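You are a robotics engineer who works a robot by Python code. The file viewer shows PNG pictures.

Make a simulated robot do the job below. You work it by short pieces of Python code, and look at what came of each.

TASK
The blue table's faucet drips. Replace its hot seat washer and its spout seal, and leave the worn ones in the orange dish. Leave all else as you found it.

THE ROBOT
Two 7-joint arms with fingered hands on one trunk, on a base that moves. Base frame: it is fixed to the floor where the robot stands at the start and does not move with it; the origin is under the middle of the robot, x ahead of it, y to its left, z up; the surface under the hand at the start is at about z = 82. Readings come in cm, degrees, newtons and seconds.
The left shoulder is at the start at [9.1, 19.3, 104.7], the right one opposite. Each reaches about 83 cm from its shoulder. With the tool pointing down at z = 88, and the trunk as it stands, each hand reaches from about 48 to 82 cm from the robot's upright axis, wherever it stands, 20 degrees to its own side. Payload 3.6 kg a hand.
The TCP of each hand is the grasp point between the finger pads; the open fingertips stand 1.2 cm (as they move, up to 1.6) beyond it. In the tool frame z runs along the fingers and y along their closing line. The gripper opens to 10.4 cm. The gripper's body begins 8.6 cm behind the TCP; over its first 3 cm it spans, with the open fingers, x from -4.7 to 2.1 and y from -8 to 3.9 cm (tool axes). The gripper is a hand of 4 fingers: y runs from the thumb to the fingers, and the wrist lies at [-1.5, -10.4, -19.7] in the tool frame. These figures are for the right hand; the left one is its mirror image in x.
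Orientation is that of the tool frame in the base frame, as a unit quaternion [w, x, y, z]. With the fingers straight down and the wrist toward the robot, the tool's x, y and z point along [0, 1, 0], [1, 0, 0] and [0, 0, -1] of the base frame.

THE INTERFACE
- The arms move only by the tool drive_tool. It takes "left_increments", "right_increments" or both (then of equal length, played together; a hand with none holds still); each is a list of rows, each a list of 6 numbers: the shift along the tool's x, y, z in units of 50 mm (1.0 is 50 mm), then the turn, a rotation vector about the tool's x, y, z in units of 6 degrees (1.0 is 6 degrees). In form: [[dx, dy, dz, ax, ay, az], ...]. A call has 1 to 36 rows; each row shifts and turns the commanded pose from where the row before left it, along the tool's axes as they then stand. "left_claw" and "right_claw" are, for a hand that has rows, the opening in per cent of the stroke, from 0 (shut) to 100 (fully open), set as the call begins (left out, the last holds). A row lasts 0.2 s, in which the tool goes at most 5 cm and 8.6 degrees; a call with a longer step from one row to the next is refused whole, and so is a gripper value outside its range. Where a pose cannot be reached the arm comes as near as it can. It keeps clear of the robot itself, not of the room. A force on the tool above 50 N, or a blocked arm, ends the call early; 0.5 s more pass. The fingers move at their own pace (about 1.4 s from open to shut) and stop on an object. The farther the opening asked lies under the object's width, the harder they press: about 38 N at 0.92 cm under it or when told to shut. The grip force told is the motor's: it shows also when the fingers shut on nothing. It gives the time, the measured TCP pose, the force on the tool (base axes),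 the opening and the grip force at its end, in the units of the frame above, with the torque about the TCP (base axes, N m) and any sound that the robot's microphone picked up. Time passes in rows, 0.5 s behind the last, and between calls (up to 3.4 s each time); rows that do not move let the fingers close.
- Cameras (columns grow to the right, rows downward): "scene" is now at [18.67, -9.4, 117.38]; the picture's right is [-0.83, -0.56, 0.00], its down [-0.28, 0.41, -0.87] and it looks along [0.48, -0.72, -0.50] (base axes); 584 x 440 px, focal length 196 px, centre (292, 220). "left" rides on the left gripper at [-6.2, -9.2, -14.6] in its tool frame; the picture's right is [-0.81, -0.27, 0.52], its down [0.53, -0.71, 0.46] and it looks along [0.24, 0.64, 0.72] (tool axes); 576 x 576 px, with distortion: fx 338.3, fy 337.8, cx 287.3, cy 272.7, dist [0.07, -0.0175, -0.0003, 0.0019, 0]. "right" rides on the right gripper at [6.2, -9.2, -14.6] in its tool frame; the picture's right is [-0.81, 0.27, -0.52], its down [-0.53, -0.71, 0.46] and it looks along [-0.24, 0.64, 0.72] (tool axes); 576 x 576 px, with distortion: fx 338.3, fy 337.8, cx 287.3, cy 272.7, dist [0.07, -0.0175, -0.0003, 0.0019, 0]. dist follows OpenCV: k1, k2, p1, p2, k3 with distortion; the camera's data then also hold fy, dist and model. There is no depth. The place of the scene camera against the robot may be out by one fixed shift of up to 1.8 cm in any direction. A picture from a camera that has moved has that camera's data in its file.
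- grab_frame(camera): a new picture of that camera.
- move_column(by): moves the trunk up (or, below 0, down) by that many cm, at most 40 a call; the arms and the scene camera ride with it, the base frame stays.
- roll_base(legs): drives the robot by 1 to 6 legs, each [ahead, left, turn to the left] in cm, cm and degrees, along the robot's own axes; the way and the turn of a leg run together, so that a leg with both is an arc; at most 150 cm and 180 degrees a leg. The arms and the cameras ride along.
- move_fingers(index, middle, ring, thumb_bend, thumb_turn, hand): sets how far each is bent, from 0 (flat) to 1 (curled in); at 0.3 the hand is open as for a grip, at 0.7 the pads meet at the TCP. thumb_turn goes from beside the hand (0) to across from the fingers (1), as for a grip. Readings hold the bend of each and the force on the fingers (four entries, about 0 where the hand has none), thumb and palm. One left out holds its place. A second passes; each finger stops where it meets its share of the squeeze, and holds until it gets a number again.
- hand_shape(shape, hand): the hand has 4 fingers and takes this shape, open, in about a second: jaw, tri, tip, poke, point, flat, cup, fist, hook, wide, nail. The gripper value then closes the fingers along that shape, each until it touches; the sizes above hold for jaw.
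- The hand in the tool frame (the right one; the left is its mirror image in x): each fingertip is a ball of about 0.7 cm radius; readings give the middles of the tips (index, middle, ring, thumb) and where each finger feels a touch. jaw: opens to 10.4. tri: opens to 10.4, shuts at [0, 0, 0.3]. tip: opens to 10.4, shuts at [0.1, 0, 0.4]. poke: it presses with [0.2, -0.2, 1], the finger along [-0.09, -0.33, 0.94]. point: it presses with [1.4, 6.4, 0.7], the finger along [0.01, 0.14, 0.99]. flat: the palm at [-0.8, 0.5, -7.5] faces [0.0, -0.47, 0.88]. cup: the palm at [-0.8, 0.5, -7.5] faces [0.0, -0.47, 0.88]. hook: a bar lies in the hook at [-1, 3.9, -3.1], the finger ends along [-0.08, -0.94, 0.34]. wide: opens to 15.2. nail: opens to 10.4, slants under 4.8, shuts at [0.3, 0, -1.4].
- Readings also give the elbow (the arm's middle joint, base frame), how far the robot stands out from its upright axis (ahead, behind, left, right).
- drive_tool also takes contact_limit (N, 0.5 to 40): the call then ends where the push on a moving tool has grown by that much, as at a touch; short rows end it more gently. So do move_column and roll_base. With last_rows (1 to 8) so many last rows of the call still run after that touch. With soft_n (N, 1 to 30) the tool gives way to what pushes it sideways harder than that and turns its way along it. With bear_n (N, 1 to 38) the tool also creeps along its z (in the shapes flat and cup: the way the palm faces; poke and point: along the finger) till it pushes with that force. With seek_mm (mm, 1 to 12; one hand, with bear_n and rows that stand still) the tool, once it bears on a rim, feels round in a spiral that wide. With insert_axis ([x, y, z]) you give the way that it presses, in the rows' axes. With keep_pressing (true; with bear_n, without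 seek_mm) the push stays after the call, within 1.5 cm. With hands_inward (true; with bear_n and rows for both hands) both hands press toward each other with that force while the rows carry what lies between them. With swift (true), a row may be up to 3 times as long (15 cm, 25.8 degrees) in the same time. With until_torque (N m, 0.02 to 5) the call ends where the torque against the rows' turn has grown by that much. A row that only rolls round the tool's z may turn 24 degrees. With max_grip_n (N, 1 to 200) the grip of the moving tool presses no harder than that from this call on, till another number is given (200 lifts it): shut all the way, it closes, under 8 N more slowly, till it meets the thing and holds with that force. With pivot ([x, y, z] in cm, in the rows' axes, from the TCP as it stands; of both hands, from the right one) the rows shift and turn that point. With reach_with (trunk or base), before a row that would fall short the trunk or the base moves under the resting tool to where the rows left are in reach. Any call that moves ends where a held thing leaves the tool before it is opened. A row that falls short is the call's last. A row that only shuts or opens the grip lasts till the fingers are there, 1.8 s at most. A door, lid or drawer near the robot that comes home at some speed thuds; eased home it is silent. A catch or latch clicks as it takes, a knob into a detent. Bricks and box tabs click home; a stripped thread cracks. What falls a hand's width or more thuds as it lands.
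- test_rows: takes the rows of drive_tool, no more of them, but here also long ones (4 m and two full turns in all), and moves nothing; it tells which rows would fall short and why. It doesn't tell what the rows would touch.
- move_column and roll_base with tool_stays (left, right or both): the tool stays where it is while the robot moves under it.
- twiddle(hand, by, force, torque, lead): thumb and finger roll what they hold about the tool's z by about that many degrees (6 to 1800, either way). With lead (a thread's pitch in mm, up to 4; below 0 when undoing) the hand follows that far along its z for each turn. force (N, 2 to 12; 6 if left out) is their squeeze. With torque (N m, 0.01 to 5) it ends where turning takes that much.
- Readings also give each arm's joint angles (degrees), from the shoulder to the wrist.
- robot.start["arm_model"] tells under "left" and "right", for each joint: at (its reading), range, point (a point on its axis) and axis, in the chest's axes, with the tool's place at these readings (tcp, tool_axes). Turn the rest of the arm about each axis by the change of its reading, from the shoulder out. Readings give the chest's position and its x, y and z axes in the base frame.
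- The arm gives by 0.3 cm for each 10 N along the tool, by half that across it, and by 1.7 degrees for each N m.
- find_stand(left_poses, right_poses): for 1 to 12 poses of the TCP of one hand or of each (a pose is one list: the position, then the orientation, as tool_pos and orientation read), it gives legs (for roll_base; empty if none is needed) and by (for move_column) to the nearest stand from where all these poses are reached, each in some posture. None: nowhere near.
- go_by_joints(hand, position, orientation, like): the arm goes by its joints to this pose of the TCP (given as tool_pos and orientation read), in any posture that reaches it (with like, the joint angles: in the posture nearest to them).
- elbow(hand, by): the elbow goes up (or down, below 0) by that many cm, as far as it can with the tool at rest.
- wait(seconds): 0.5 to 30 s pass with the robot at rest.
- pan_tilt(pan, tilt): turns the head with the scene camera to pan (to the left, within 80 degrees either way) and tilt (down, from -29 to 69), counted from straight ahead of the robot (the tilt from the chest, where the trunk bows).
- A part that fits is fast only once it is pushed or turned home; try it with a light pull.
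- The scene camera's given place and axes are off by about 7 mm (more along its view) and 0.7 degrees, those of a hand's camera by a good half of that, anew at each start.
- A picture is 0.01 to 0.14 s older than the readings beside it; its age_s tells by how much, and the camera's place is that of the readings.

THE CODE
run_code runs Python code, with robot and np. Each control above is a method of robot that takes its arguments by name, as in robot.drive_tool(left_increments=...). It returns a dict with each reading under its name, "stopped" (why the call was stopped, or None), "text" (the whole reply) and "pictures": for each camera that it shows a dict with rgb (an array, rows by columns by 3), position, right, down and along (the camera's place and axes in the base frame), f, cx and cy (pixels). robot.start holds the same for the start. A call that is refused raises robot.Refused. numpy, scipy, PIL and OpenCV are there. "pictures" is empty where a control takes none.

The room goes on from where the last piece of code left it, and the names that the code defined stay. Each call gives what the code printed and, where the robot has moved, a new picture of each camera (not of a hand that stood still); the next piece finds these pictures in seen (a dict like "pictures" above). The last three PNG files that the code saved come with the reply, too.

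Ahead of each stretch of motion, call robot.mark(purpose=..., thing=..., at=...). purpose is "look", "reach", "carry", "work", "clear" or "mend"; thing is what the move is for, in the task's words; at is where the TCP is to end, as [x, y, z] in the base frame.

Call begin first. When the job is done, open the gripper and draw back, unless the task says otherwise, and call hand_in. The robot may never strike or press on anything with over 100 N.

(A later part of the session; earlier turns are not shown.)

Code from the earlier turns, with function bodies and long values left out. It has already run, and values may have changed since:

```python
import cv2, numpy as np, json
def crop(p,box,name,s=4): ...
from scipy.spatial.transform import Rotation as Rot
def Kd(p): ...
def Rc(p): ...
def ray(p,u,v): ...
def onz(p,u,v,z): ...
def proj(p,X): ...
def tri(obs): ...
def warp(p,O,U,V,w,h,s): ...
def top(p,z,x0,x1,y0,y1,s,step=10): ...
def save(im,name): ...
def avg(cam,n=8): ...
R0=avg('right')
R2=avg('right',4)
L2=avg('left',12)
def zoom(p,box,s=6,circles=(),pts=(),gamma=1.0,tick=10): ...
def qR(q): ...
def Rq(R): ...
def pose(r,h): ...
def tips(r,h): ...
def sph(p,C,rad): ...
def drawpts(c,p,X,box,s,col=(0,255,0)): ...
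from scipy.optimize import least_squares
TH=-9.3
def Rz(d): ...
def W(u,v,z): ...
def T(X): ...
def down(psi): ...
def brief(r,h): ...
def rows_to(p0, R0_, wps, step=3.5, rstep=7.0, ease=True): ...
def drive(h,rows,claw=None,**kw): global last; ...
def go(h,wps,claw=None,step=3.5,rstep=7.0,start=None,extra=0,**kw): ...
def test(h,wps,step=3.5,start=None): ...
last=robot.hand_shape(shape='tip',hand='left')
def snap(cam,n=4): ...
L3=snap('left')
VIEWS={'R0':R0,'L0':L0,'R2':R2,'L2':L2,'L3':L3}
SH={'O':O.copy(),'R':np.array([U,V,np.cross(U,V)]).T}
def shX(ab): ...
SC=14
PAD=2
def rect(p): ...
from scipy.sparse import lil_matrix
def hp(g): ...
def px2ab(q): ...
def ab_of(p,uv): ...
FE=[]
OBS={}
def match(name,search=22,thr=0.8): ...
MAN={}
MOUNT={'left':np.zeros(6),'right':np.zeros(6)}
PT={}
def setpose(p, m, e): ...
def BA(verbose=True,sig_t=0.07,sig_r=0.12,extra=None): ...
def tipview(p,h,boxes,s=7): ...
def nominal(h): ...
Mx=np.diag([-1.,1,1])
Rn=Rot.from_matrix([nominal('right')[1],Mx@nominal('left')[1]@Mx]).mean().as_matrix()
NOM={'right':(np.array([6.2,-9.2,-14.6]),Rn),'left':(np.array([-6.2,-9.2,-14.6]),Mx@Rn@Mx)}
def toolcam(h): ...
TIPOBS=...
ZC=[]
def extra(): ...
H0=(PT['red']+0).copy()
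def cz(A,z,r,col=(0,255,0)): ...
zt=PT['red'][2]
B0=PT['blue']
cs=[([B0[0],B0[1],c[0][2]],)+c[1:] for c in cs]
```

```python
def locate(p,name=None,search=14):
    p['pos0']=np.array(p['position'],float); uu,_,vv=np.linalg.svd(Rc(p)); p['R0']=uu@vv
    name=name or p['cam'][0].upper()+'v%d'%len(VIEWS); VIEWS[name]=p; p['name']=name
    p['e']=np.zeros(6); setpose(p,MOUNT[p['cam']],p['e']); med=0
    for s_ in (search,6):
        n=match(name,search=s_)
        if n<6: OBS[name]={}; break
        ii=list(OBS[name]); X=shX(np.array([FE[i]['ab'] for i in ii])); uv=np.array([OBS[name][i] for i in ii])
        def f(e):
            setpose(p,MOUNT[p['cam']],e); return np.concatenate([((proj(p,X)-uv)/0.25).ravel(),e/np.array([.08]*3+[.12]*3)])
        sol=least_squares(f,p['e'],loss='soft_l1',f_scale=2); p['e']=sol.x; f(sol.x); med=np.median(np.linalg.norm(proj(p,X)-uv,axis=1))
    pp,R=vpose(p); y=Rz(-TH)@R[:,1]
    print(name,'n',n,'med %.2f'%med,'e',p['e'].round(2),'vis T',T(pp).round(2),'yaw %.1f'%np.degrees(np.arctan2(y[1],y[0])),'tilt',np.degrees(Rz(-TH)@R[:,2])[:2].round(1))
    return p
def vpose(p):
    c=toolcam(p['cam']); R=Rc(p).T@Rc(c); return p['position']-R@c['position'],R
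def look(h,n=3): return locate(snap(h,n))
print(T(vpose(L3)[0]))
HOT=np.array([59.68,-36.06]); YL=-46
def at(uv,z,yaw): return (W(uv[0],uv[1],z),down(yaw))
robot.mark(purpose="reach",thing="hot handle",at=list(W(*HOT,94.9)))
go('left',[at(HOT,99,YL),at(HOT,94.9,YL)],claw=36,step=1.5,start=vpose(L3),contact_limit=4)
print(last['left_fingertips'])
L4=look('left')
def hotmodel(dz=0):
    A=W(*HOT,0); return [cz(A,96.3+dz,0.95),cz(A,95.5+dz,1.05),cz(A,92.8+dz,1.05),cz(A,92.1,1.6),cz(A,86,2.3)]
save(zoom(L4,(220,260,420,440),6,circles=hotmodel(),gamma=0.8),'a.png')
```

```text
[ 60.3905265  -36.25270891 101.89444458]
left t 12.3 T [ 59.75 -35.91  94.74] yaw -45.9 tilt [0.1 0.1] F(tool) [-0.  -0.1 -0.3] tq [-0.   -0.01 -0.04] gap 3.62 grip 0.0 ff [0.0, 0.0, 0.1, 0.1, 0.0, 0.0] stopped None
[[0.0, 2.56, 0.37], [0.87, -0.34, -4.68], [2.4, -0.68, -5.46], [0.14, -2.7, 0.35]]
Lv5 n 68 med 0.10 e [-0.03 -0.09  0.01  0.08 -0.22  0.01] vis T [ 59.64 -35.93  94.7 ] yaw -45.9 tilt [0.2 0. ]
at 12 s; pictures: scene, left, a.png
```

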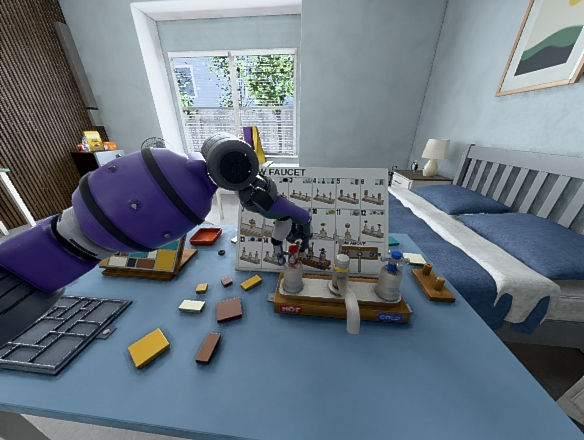

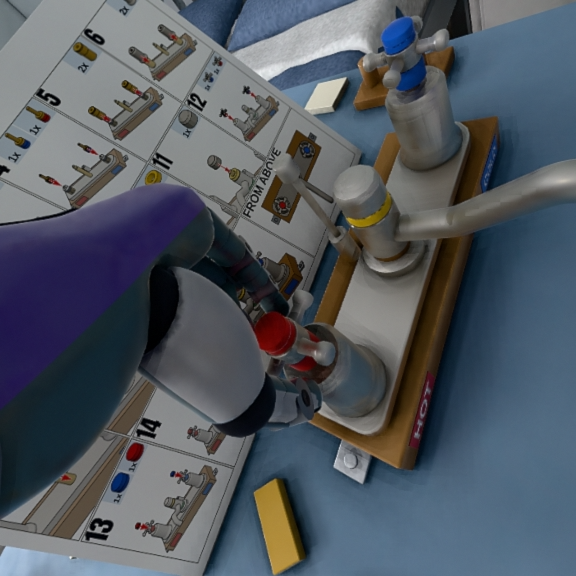

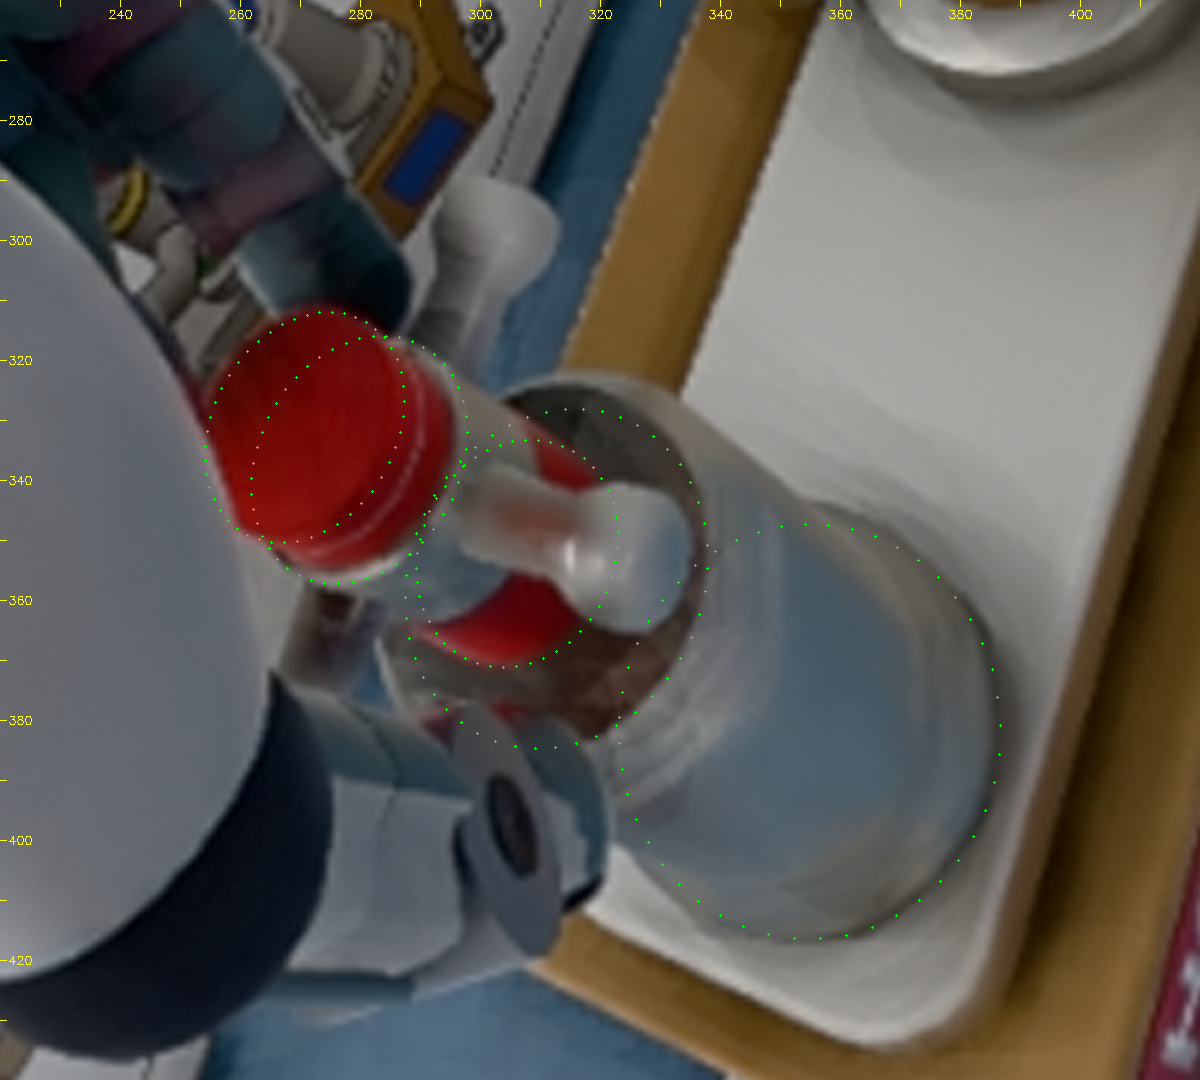

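```python
def shift(h,d,n=1,R=None):  # d in table frame -> n equal rows
    R=pose(last,h)[1] if R is None else R
    t=(Rz(TH)@np.array(d,float))@R/5/n
    return [[float(t[0]),float(t[1]),float(t[2]),0,0,0]]*n
def dz(cm,n=1): return [[0,0,float(-cm/5/n),0,0,0]]*n   # up by cm along the tool axis
Z6=[[0.]*6]
robot.mark(purpose="reach",thing="hot handle",at=list(W(*HOT,94.8)))
drive('left',shift('left',[0.0,-0.12,0.1])+Z6*4,claw=0,max_grip_n=12)
print(last['left_fingertips'],last['text'][-600:])
L5=look('left')
save(zoom(L5,(220,260,420,440),6,circles=hotmodel(),gamma=0.8),'a.png')
```

```text
left t 13.8 T [ 59.75 -36.03  94.96] yaw -45.9 tilt [0.1 0.1] F(tool) [ 0.2  0.9 -0.6] tq [-0.01  0.    0.03] gap 1.74 grip 12.0 ff [10.9, 0.0, 0.0, 0.0, 10.7, 0.1] stopped None
[[-0.13, 1.37, 0.44], [0.94, -0.47, -5.03], [2.47, -0.61, -5.79], [0.0, -1.57, 0.29]] ]
right_finger forces: [0.0, 0.1, 0.0, 0.0, 0.0, 0.0]
right_fingertips: [[0.54, 5.87, 0.28], [-1.15, 5.94, 0.36], [-2.8, 5.91, -0.05], [-0.08, -5.87, 0.16]]
right_joint angles: [30.6, 89.0, 49.8, 107.2, 91.5, -97.7, 16.5]
right_elbow: [-2.92, -90.3, 106.16]
left joints allow a turn about the tool's z of: [80.0, -150.0]
trunk travel left (down, up): [-27.5, 26.1]
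robot x, y, heading: [-6.59, -39.0, -9.0]
stands out: [65.2, 28.9, 40.3, 56.3]
chest position: [1.12, -40.09, 105.71]
chest axes: [[0.8036, -0.1253, -0.5818], [0.154, 0.9881, 0.0], [0.5749, -0.0896, 0.8133]]
head pan, tilt: [4.9, 25.0]
Lv6 n 70 med 0.10 e [ 0.14  0.05 -0.09  0.08 -0.11 -0.01] vis T [ 59.66 -36.02  94.88] yaw -45.9 tilt [0.2 0. ]
at 14 s; pictures: scene, left, a.png
```

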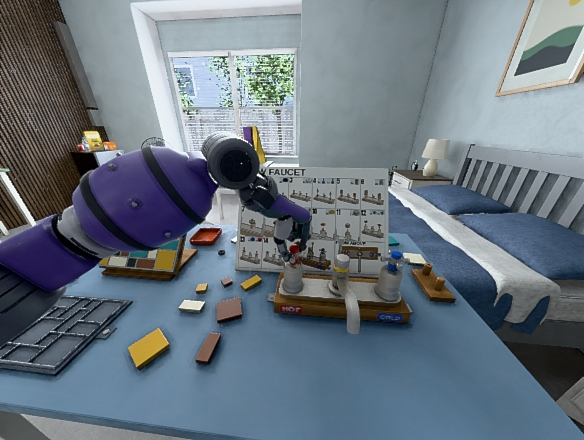

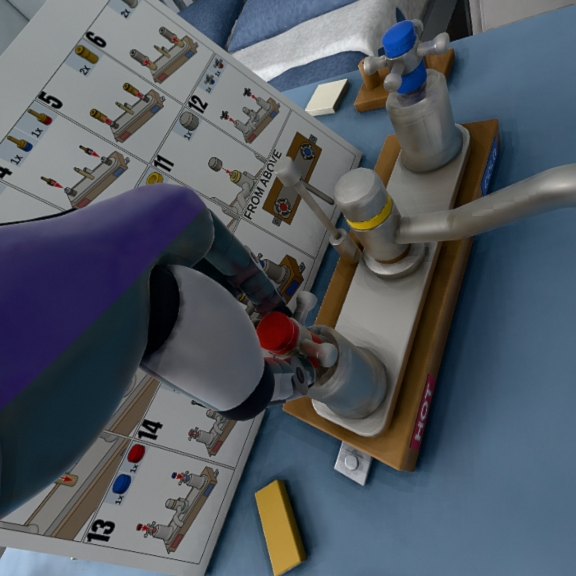

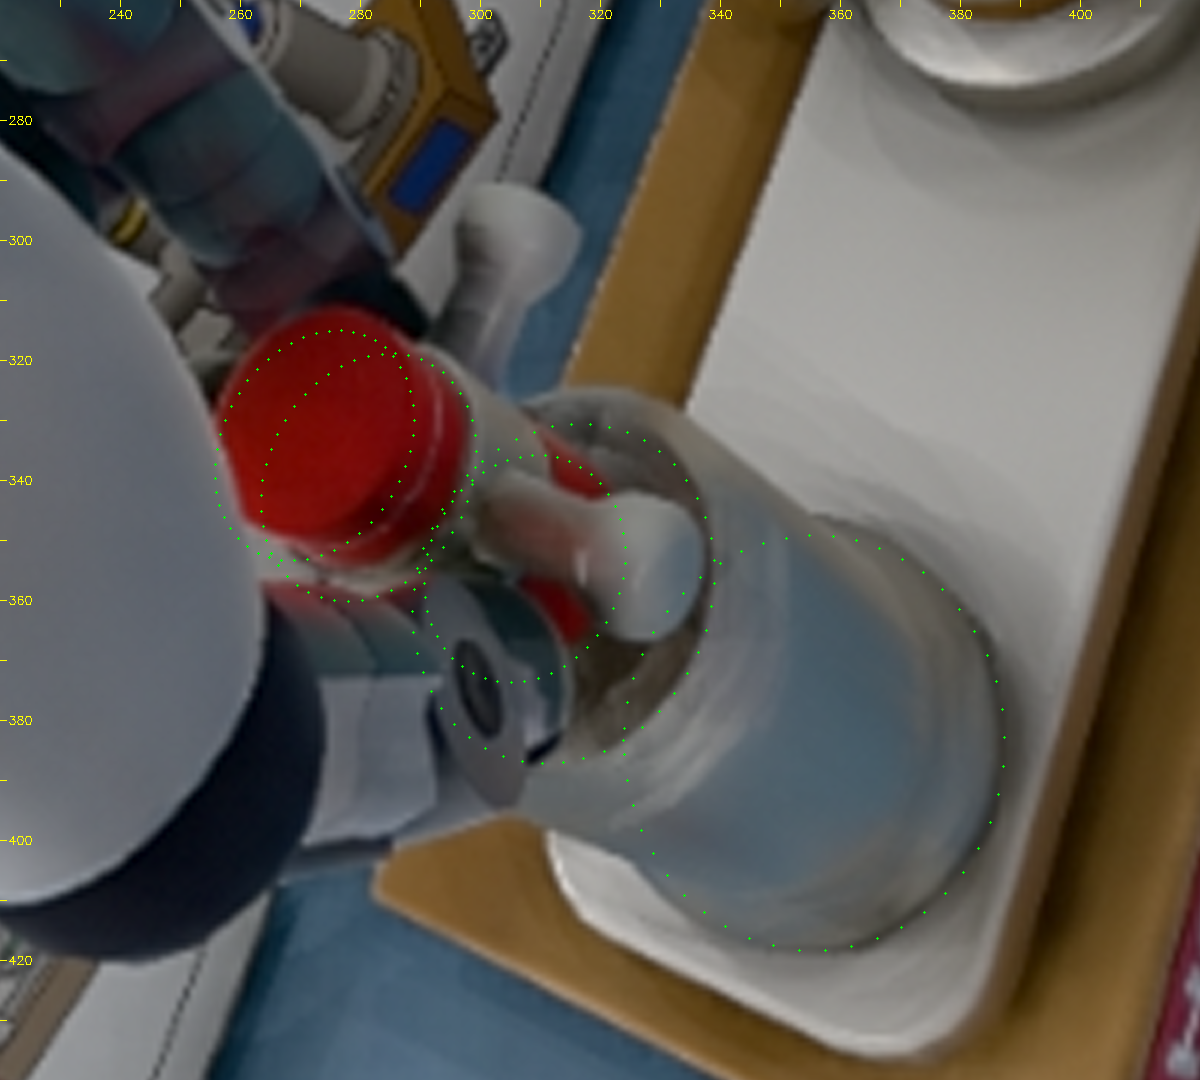

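```python
GR={'handle':{'view':L5,'pick':vpose(L5)}}
robot.mark(purpose="work",thing="hot handle",at=list(W(*HOT,99)))
drive('left',dz(1.2,3)+dz(3,4),contact_limit=9)
L6=look('left')
save(zoom(L6,(220,260,440,460),6,circles=hotmodel()[3:],gamma=0.8),'a.png')
```

```text
left t 15.1 T [ 59.73 -36.19  95.01] yaw -45.9 tilt [-0.2  0.1] F(tool) [ 0.3 -0.5  0.1] tq [ 0.02  0.01 -0.02] gap 1.66 grip 11.5 ff [10.6, 0.0, 0.0, 0.0, 10.5, 0.1] stopped stopped in row 3 (left hand): the force on the tool changed by as much as was asked; the commanded pose now lies on the row's line, as far along as the tool got
Lv7 n 71 med 0.11 e [ 0.04  0.01 -0.03  0.   -0.21 -0.01] vis T [ 59.65 -36.07  95.07] yaw -45.9 tilt [0.  0.2]
at 15 s; pictures: scene, a.png
```

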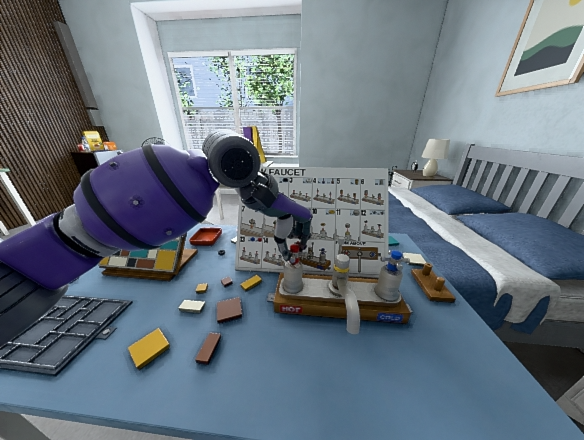

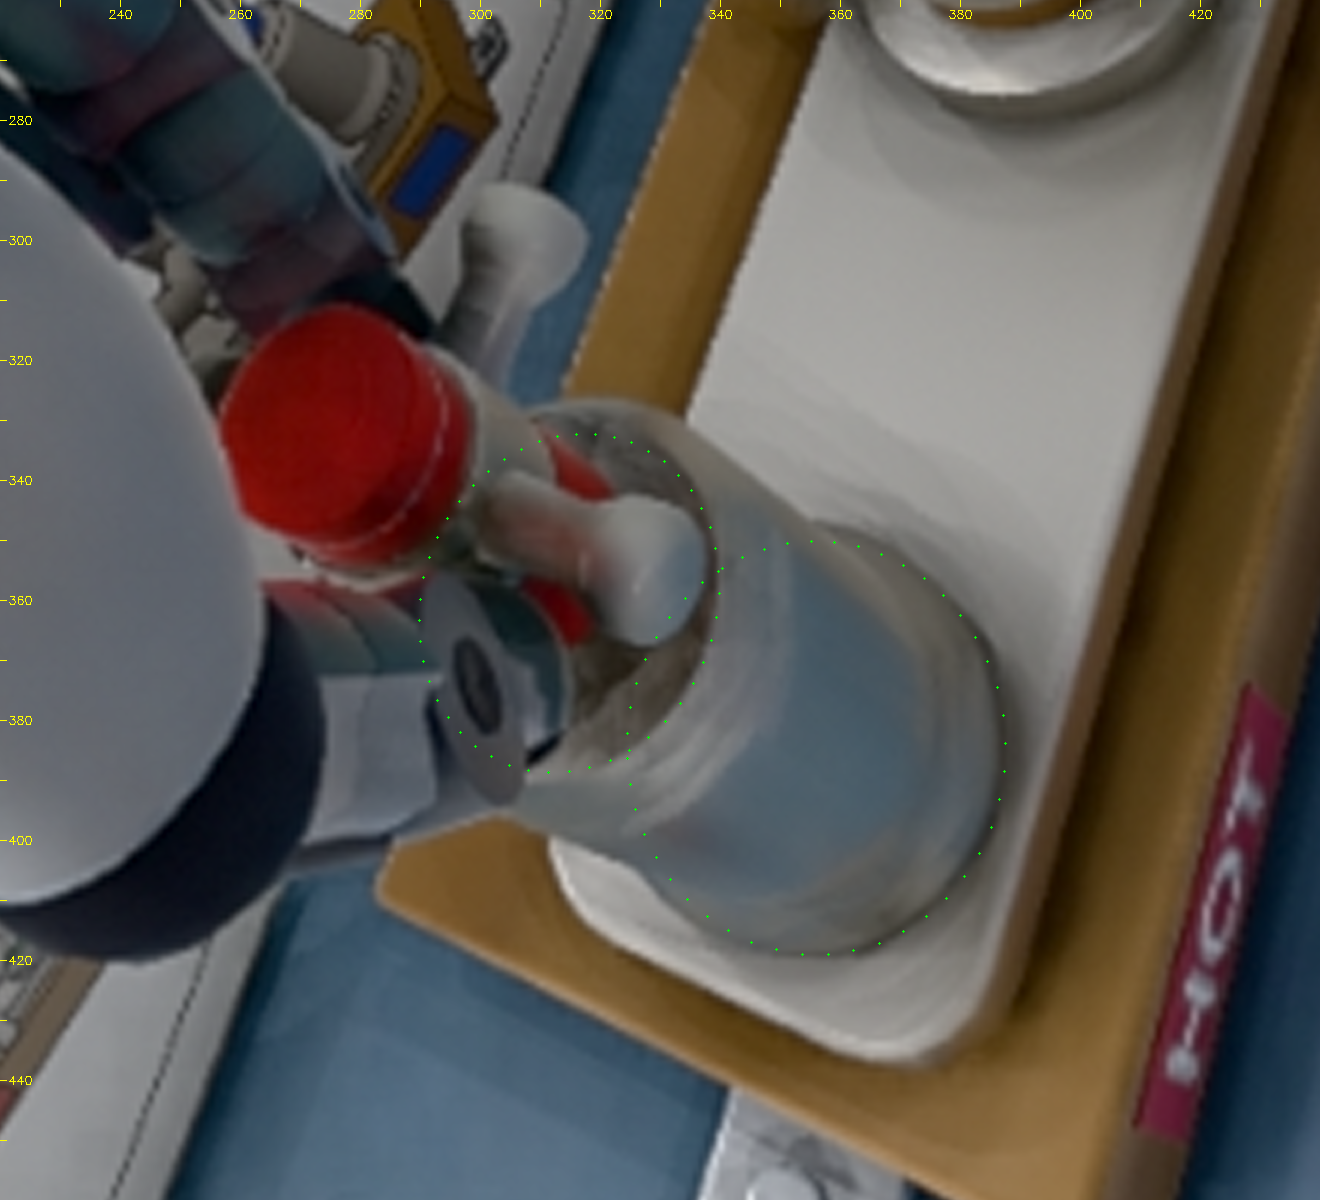

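```python
Lh=locate(snap('left',10))
g=warp(Lh,shX([20,3]),SH['R'][:,0],SH['R'][:,1],22,19,62)
g=(255*(np.clip(g.astype(float)/np.percentile(g,99),0,1))**0.9).astype(np.uint8); save(g,'a.png')
g=warp(Lh,shX([0,17]),SH['R'][:,0],SH['R'][:,1],16,14,80)
g=(255*(np.clip(g.astype(float)/np.percentile(g,99),0,1))**0.9).astype(np.uint8); save(g,'b.png')
g=warp(L3,shX([13,20]),SH['R'][:,0],SH['R'][:,1],18,11,70)
g=(255*(np.clip(g.astype(float)/np.percentile(g,99),0,1))**0.8).astype(np.uint8); save(g,'c.png')
print(last['text'][:700])
```

```text
Lv8 n 71 med 0.11 e [ 0.04  0.01 -0.03  0.   -0.21 -0.01] vis T [ 59.65 -36.07  95.07] yaw -45.9 tilt [0.  0.2]
clock: 15.1
left_tool_pos: [53.1, -45.37, 95.01]
left_orientation: [-0.001, 0.954, 0.299, -0.001]
left_contact_force: [-0.1, 0.6, -0.1]
left_ft_torque: [0.02, 0.0, 0.02]
left_finger_gap: 1.66
left_grip_force: 11.5
left_shape: tip
left_bend: [0.64, 1.0, 1.0, 0.63, 1.0]
left_finger forces: [10.6, 0.0, 0.0, 0.0, 10.5, 0.1]
left_fingertips: [[-0.13, 1.37, 0.44], [0.84, -0.27, -5.95], [2.48, -0.41, -6.59], [0.0, -1.57, 0.29]]
left_touch: [[-0.21, 1.0, 0.37], -, -, [-0.11, -1.14, 0.29]]
left_joint angles: [121.0, 30.0, -64.3, 90.9, 78.2, -77.5, 12.0]
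left_elbow: [35.81, -12.22, 103.54]
right_tool_pos: [28.31, -88.44, 106.35]
right_orientation: [0.0, 0.76, 0.65, 0.0]
right_contact_force: [0.6, 0.0,
at 15 s; pictures: a.png, b.png, c.png
```

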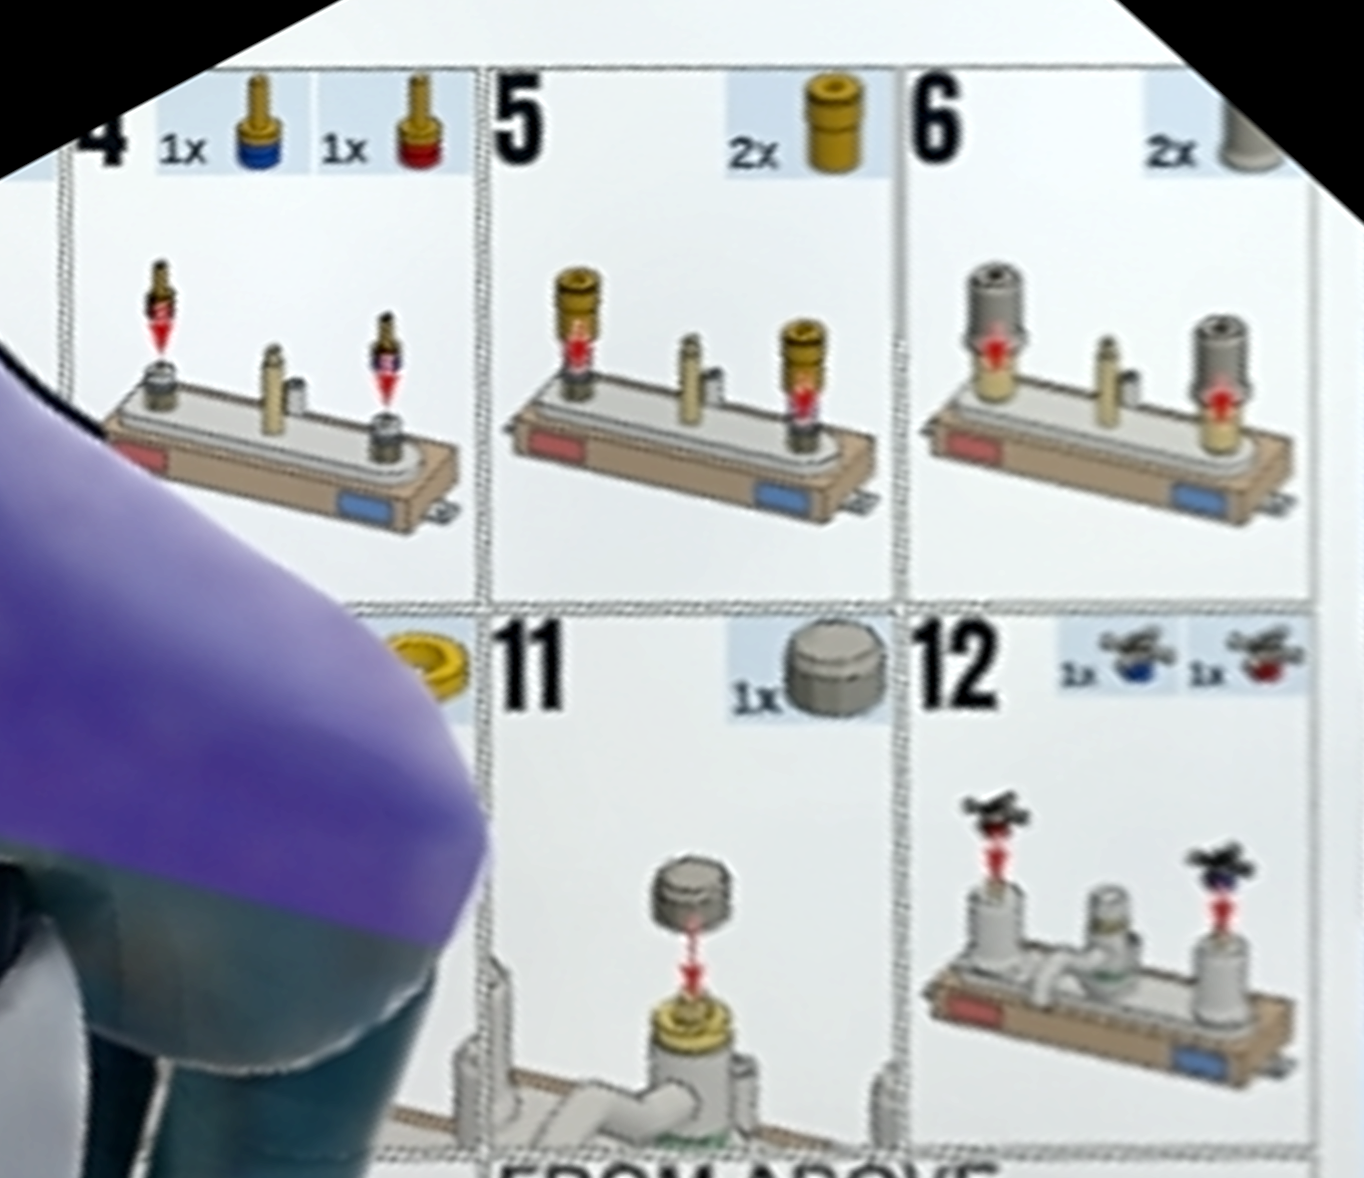

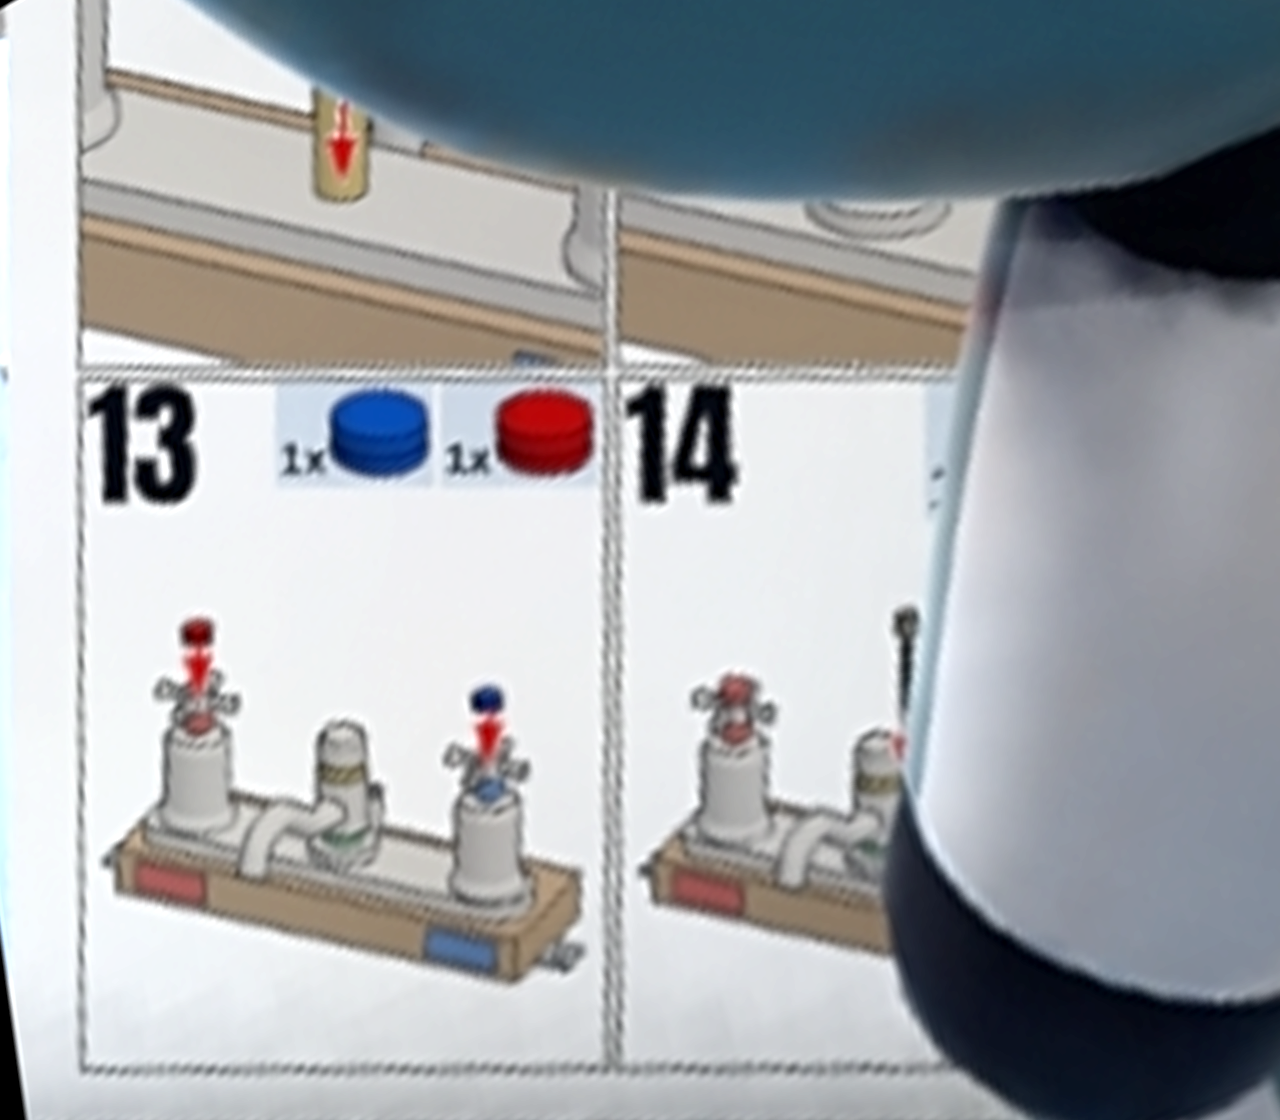

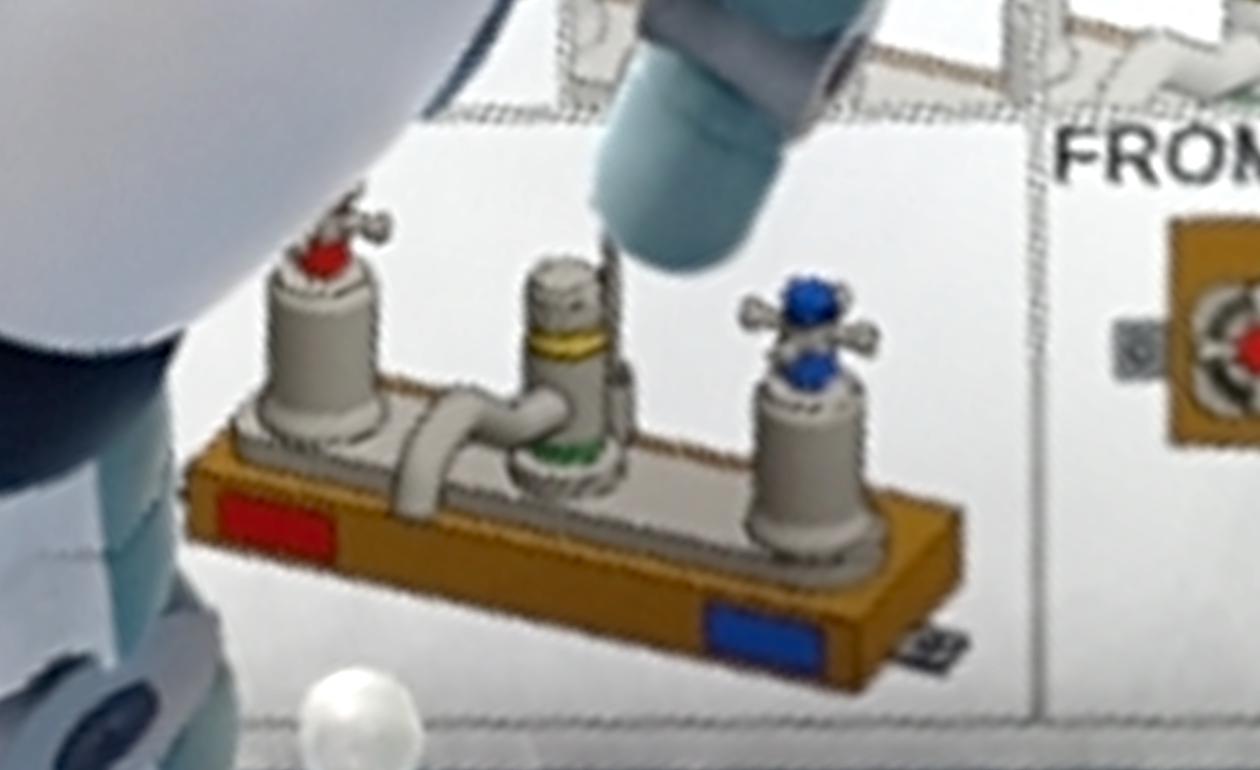

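```python
VIEWS.pop('Lv8'); OBS.pop('Lv8')
def sounds(r):
    for l in r['text'].split('\n'):
        if any(w in l.lower() for w in('sound','click','heard','thud','crack','snap','felt','sank','micro')): print('>>',l)
robot.mark(purpose="work",thing="hot handle",at=list(W(*HOT,99)))
drive('left',Z6*2+dz(1.5,6)+dz(2.7,4),claw=0,max_grip_n=25,contact_limit=18); sounds(last)
L7=look('left')
save(zoom(L7,(220,260,440,460),6,circles=hotmodel()[3:],gamma=0.8),'a.png')
```

```text
left t 18.3 T [ 59.8  -36.2   99.29] yaw -45.9 tilt [-0.2  0.1] F(tool) [-0.6 -1.  -0.1] tq [ 0.01 -0.    0.02] gap 1.37 grip 25.1 ff [22.0, 0.1, 0.0, 0.0, 21.9, 0.1] stopped None
Lv8 n 71 med 0.07 e [-0.02 -0.02 -0.08  0.03 -0.09  0.03] vis T [ 59.72 -36.15  99.27] yaw -45.9 tilt [-0.   0.2]
at 18 s; pictures: scene, left, a.png
```

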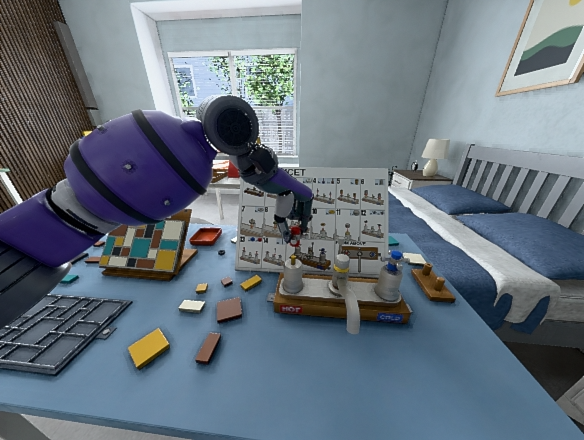

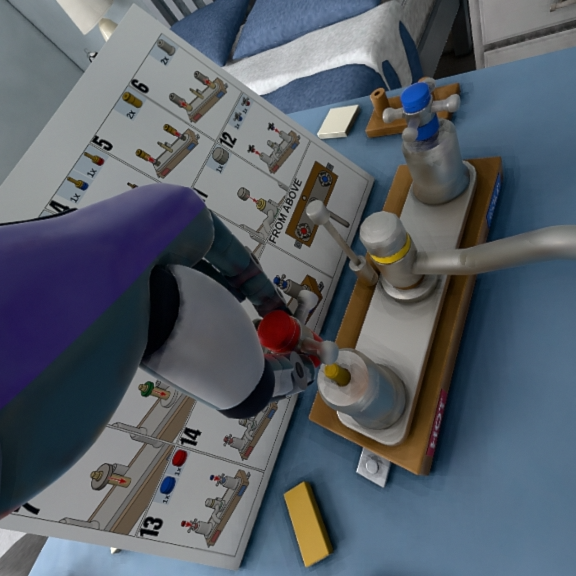

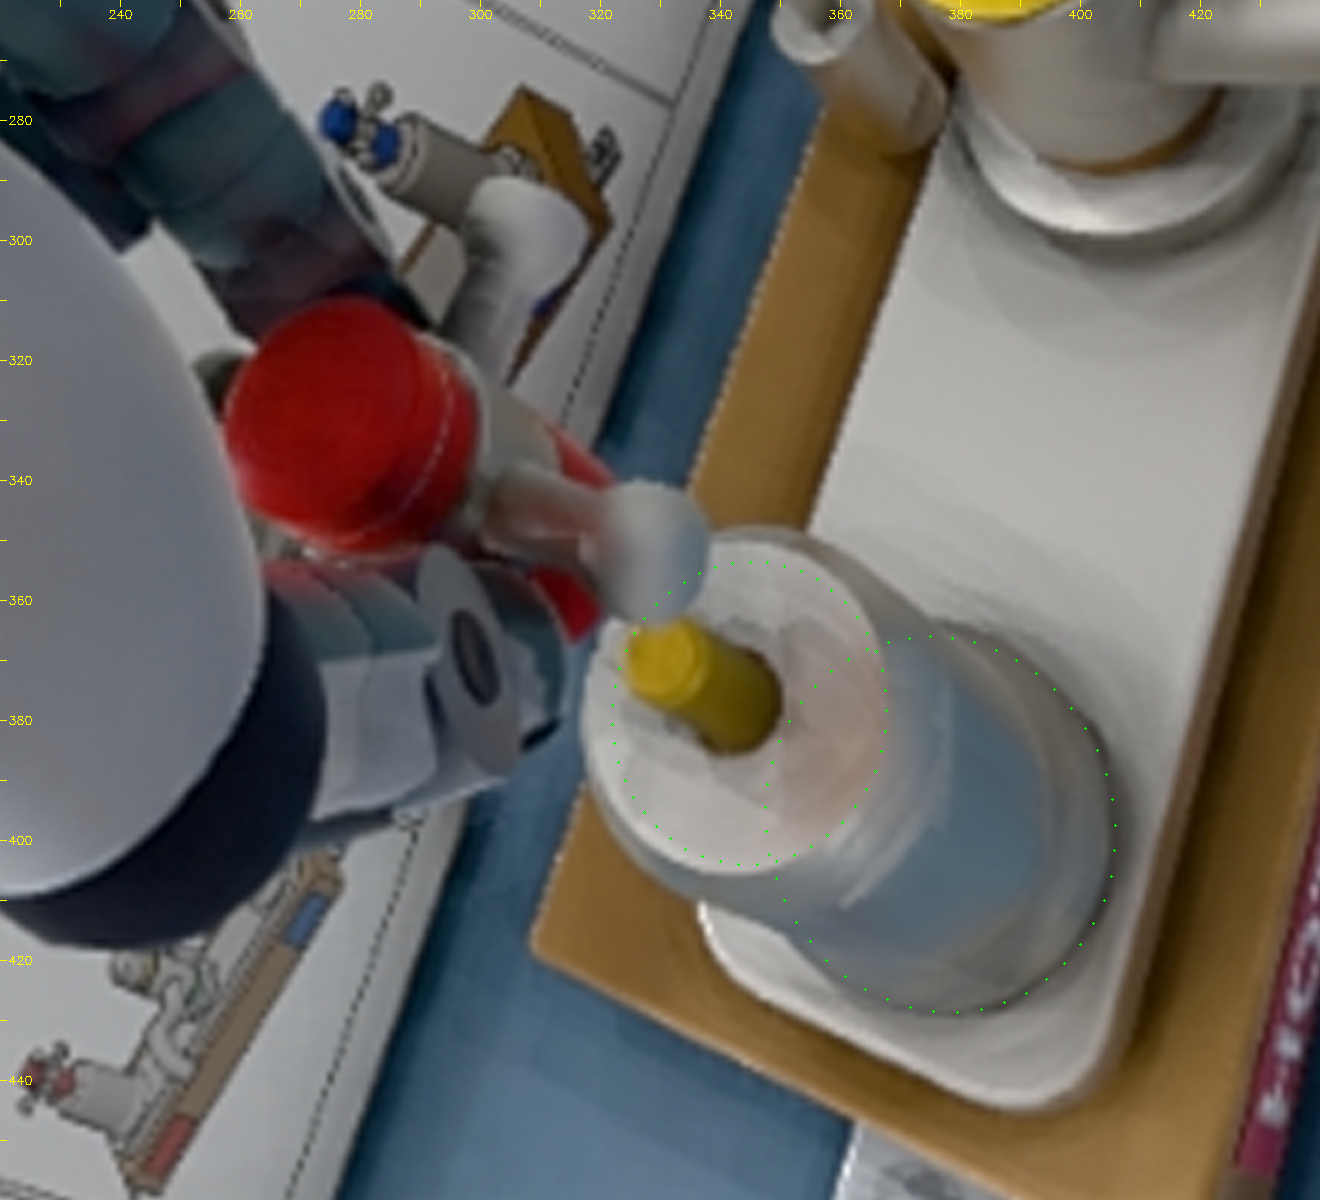

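```python
GR['handle']['held']=L7
MAN['wBL'].update({'Lv8':(308.3,417.5)}); 
BA(extra=extra,verbose=False); print(MOUNT)
def topT(p,z,u0,u1,v0,v1,s,step=5):
    im=warp(p,W(u1,v1,z),W(0,-1,0),W(-1,0,0),v1-v0,u1-u0,s).copy()
    for x in range(int(np.ceil(u0/step))*step,int(u1)+1,step):
        cv2.line(im,(0,int((u1-x)*s)),(im.shape[1],int((u1-x)*s)),(255,255,0),1); cv2.putText(im,str(x),(2,int((u1-x)*s)-2),0,0.45,(255,255,0),1)
    for y in range(int(np.ceil(v0/step))*step,int(v1)+1,step):
        cv2.line(im,(int((v1-y)*s),0),(int((v1-y)*s),im.shape[0]),(255,255,0),1); cv2.putText(im,str(y),(int((v1-y)*s)+2,12),0,0.45,(255,255,0),1)
    return im
save(topT(R0,81.9,30,98,-78,8,14),'a.png')
def zaxis(p,uv2,u,v):
    o,r_=ray(p,u,v); A=W(*uv2,0); t=((A-o)[:2]@r_[:2])/(r_[:2]@r_[:2]); X=o+t*r_; return T(X)
print('stem top',zaxis(L7,HOT,330.5,370),'esc top',zaxis(L7,HOT,343,378))
SPOT={'handle':(42,-25),'esc':(43,-33),'bonnet':(43,-41),'stem':(50,-38),'bush':(51.5,-29.5)}
for k,s_ in SPOT.items():
    print(k); test('left',[at(s_,100,YL),at(s_,83,YL)])
```

```text
{'left': array([-0.01162591, -0.25690342,  0.76970982, -0.12083246,  0.04594179,
        0.25898401]), 'right': array([-0.18214747,  0.38027978, -0.56379389, -0.16554538,  0.19210658,
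        0.01850073])}
stem top [ 59.6805352  -36.05679487  94.13915894] esc top [ 59.68799395 -36.01076852  92.18109647]
handle
every row is in reach
left fingertips at the last pose, as now bent (base frame): [[38.1, -32.6, 82.6], [37.9, -30.7, 88.8], [39.2, -29.7, 89.6], [36.5, -30.3, 82.7]]
esc
every row is in reach
left fingertips at the last pose, as now bent (base frame): [[37.8, -40.7, 82.6], [37.6, -38.7, 88.8], [38.9, -37.7, 89.6], [36.2, -38.4, 82.7]]
bonnet
every row is in reach
left fingertips at the last pose, as now bent (base frame): [[36.5, -48.6, 82.6], [36.3, -46.6, 88.8], [37.6, -45.6, 89.6], [34.9, -46.3, 82.7]]
stem
every row is in reach
left fingertips at the last pose, as now bent (base frame): [[43.9, -46.8, 82.6], [43.7, -44.8, 88.8], [45.0, -43.8, 89.6], [42.3, -44.5, 82.7]]
bush
every row is in reach
left fingertips at the last pose, as now bent (base frame): [[46.7, -38.6, 82.6], [46.6, -36.6, 88.8], [47.8, -35.6, 89.6], [45.1, -36.3, 82.7]]
at 18 s; pictures: scene, a.png
```

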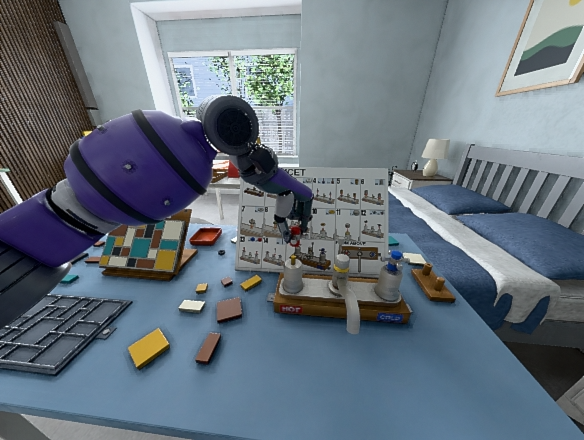

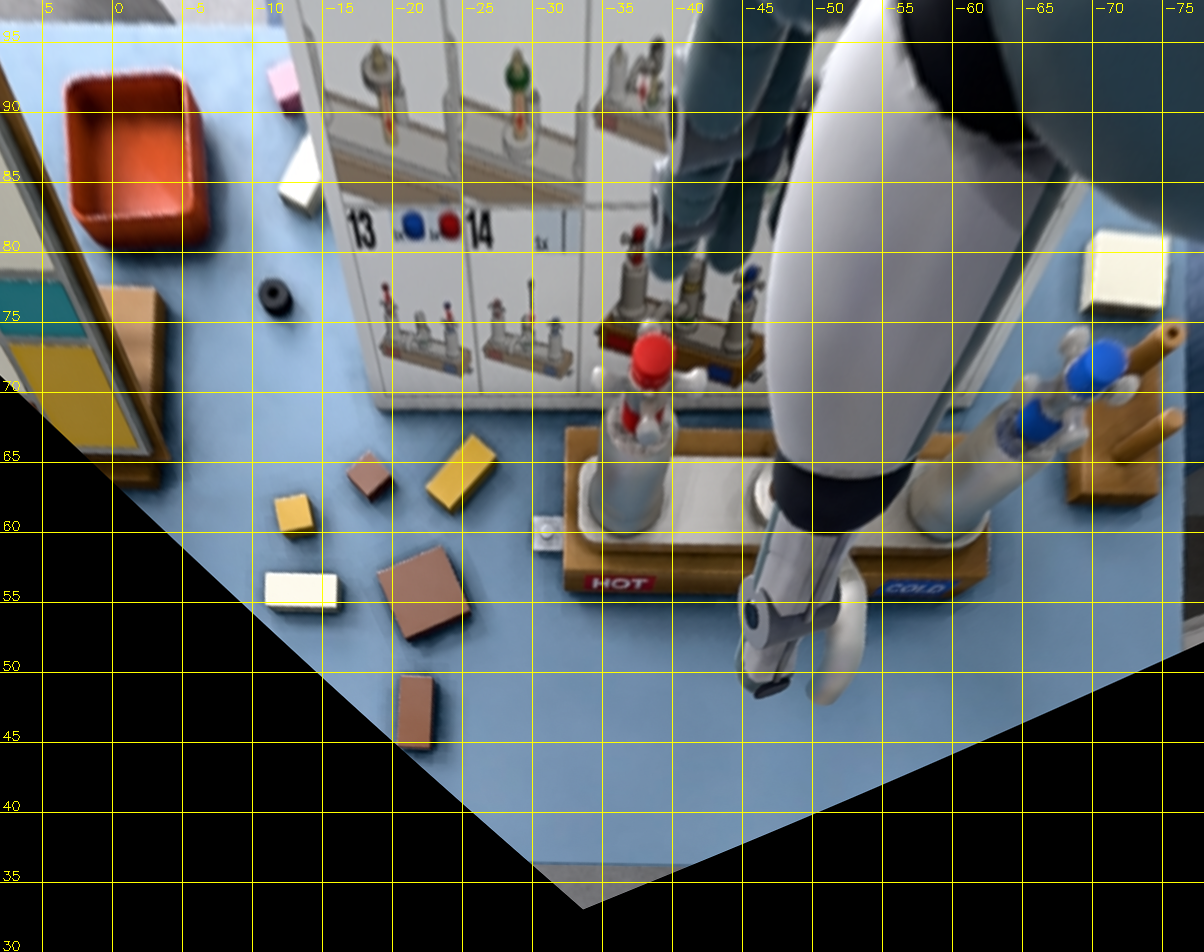

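```python
SPOT={'handle':(41.5,-22.5),'esc':(42,-31),'bonnet':(42,-39),'stem':(49.5,-37.5),'bush':(50.5,-28.5)}
s_=SPOT['handle']
robot.mark(purpose="carry",thing="hot handle",at=list(W(*s_,84)))
go('left',[at((55,-32.5),98.5,YL),at(s_,89,YL),at(s_,85.0,YL)],claw=0,max_grip_n=15,start=vpose(L7))
drive('left',dz(-1.8,9),contact_limit=2.5); sounds(last)
L8=look('left')
save(zoom(L8,(220,260,440,460),5,gamma=0.8),'a.png')
```

```text
left t 20.7 T [ 41.32 -22.72  84.97] yaw -46.0 tilt [-0.1 -0.4] F(tool) [0.2 0.6 0.2] tq [ 0.01  0.02 -0.03] gap 1.36 grip 15.3 ff [13.5, 0.1, 0.0, 0.0, 13.6, 0.0] stopped None
left t 22.7 T [ 41.56 -22.54  83.98] yaw -45.9 tilt [-0.1 -0.4] F(tool) [ 0.4  0.  -0.7] tq [-0.03  0.01 -0.02] gap 1.32 grip 14.9 ff [13.9, 0.0, 0.0, 0.0, 14.0, 0.0] stopped stopped in row 8 (left hand): the force on the tool changed by as much as was asked; the commanded pose now lies on the row's line, as far along as the tool got
Lv9 n 29 med 0.08 e [ 0.14  0.01  0.   -0.08 -0.04 -0.  ] vis T [ 41.35 -22.55  83.98] yaw -45.9 tilt [-0.  -0.3]
at 23 s; pictures: scene, left, a.png
```

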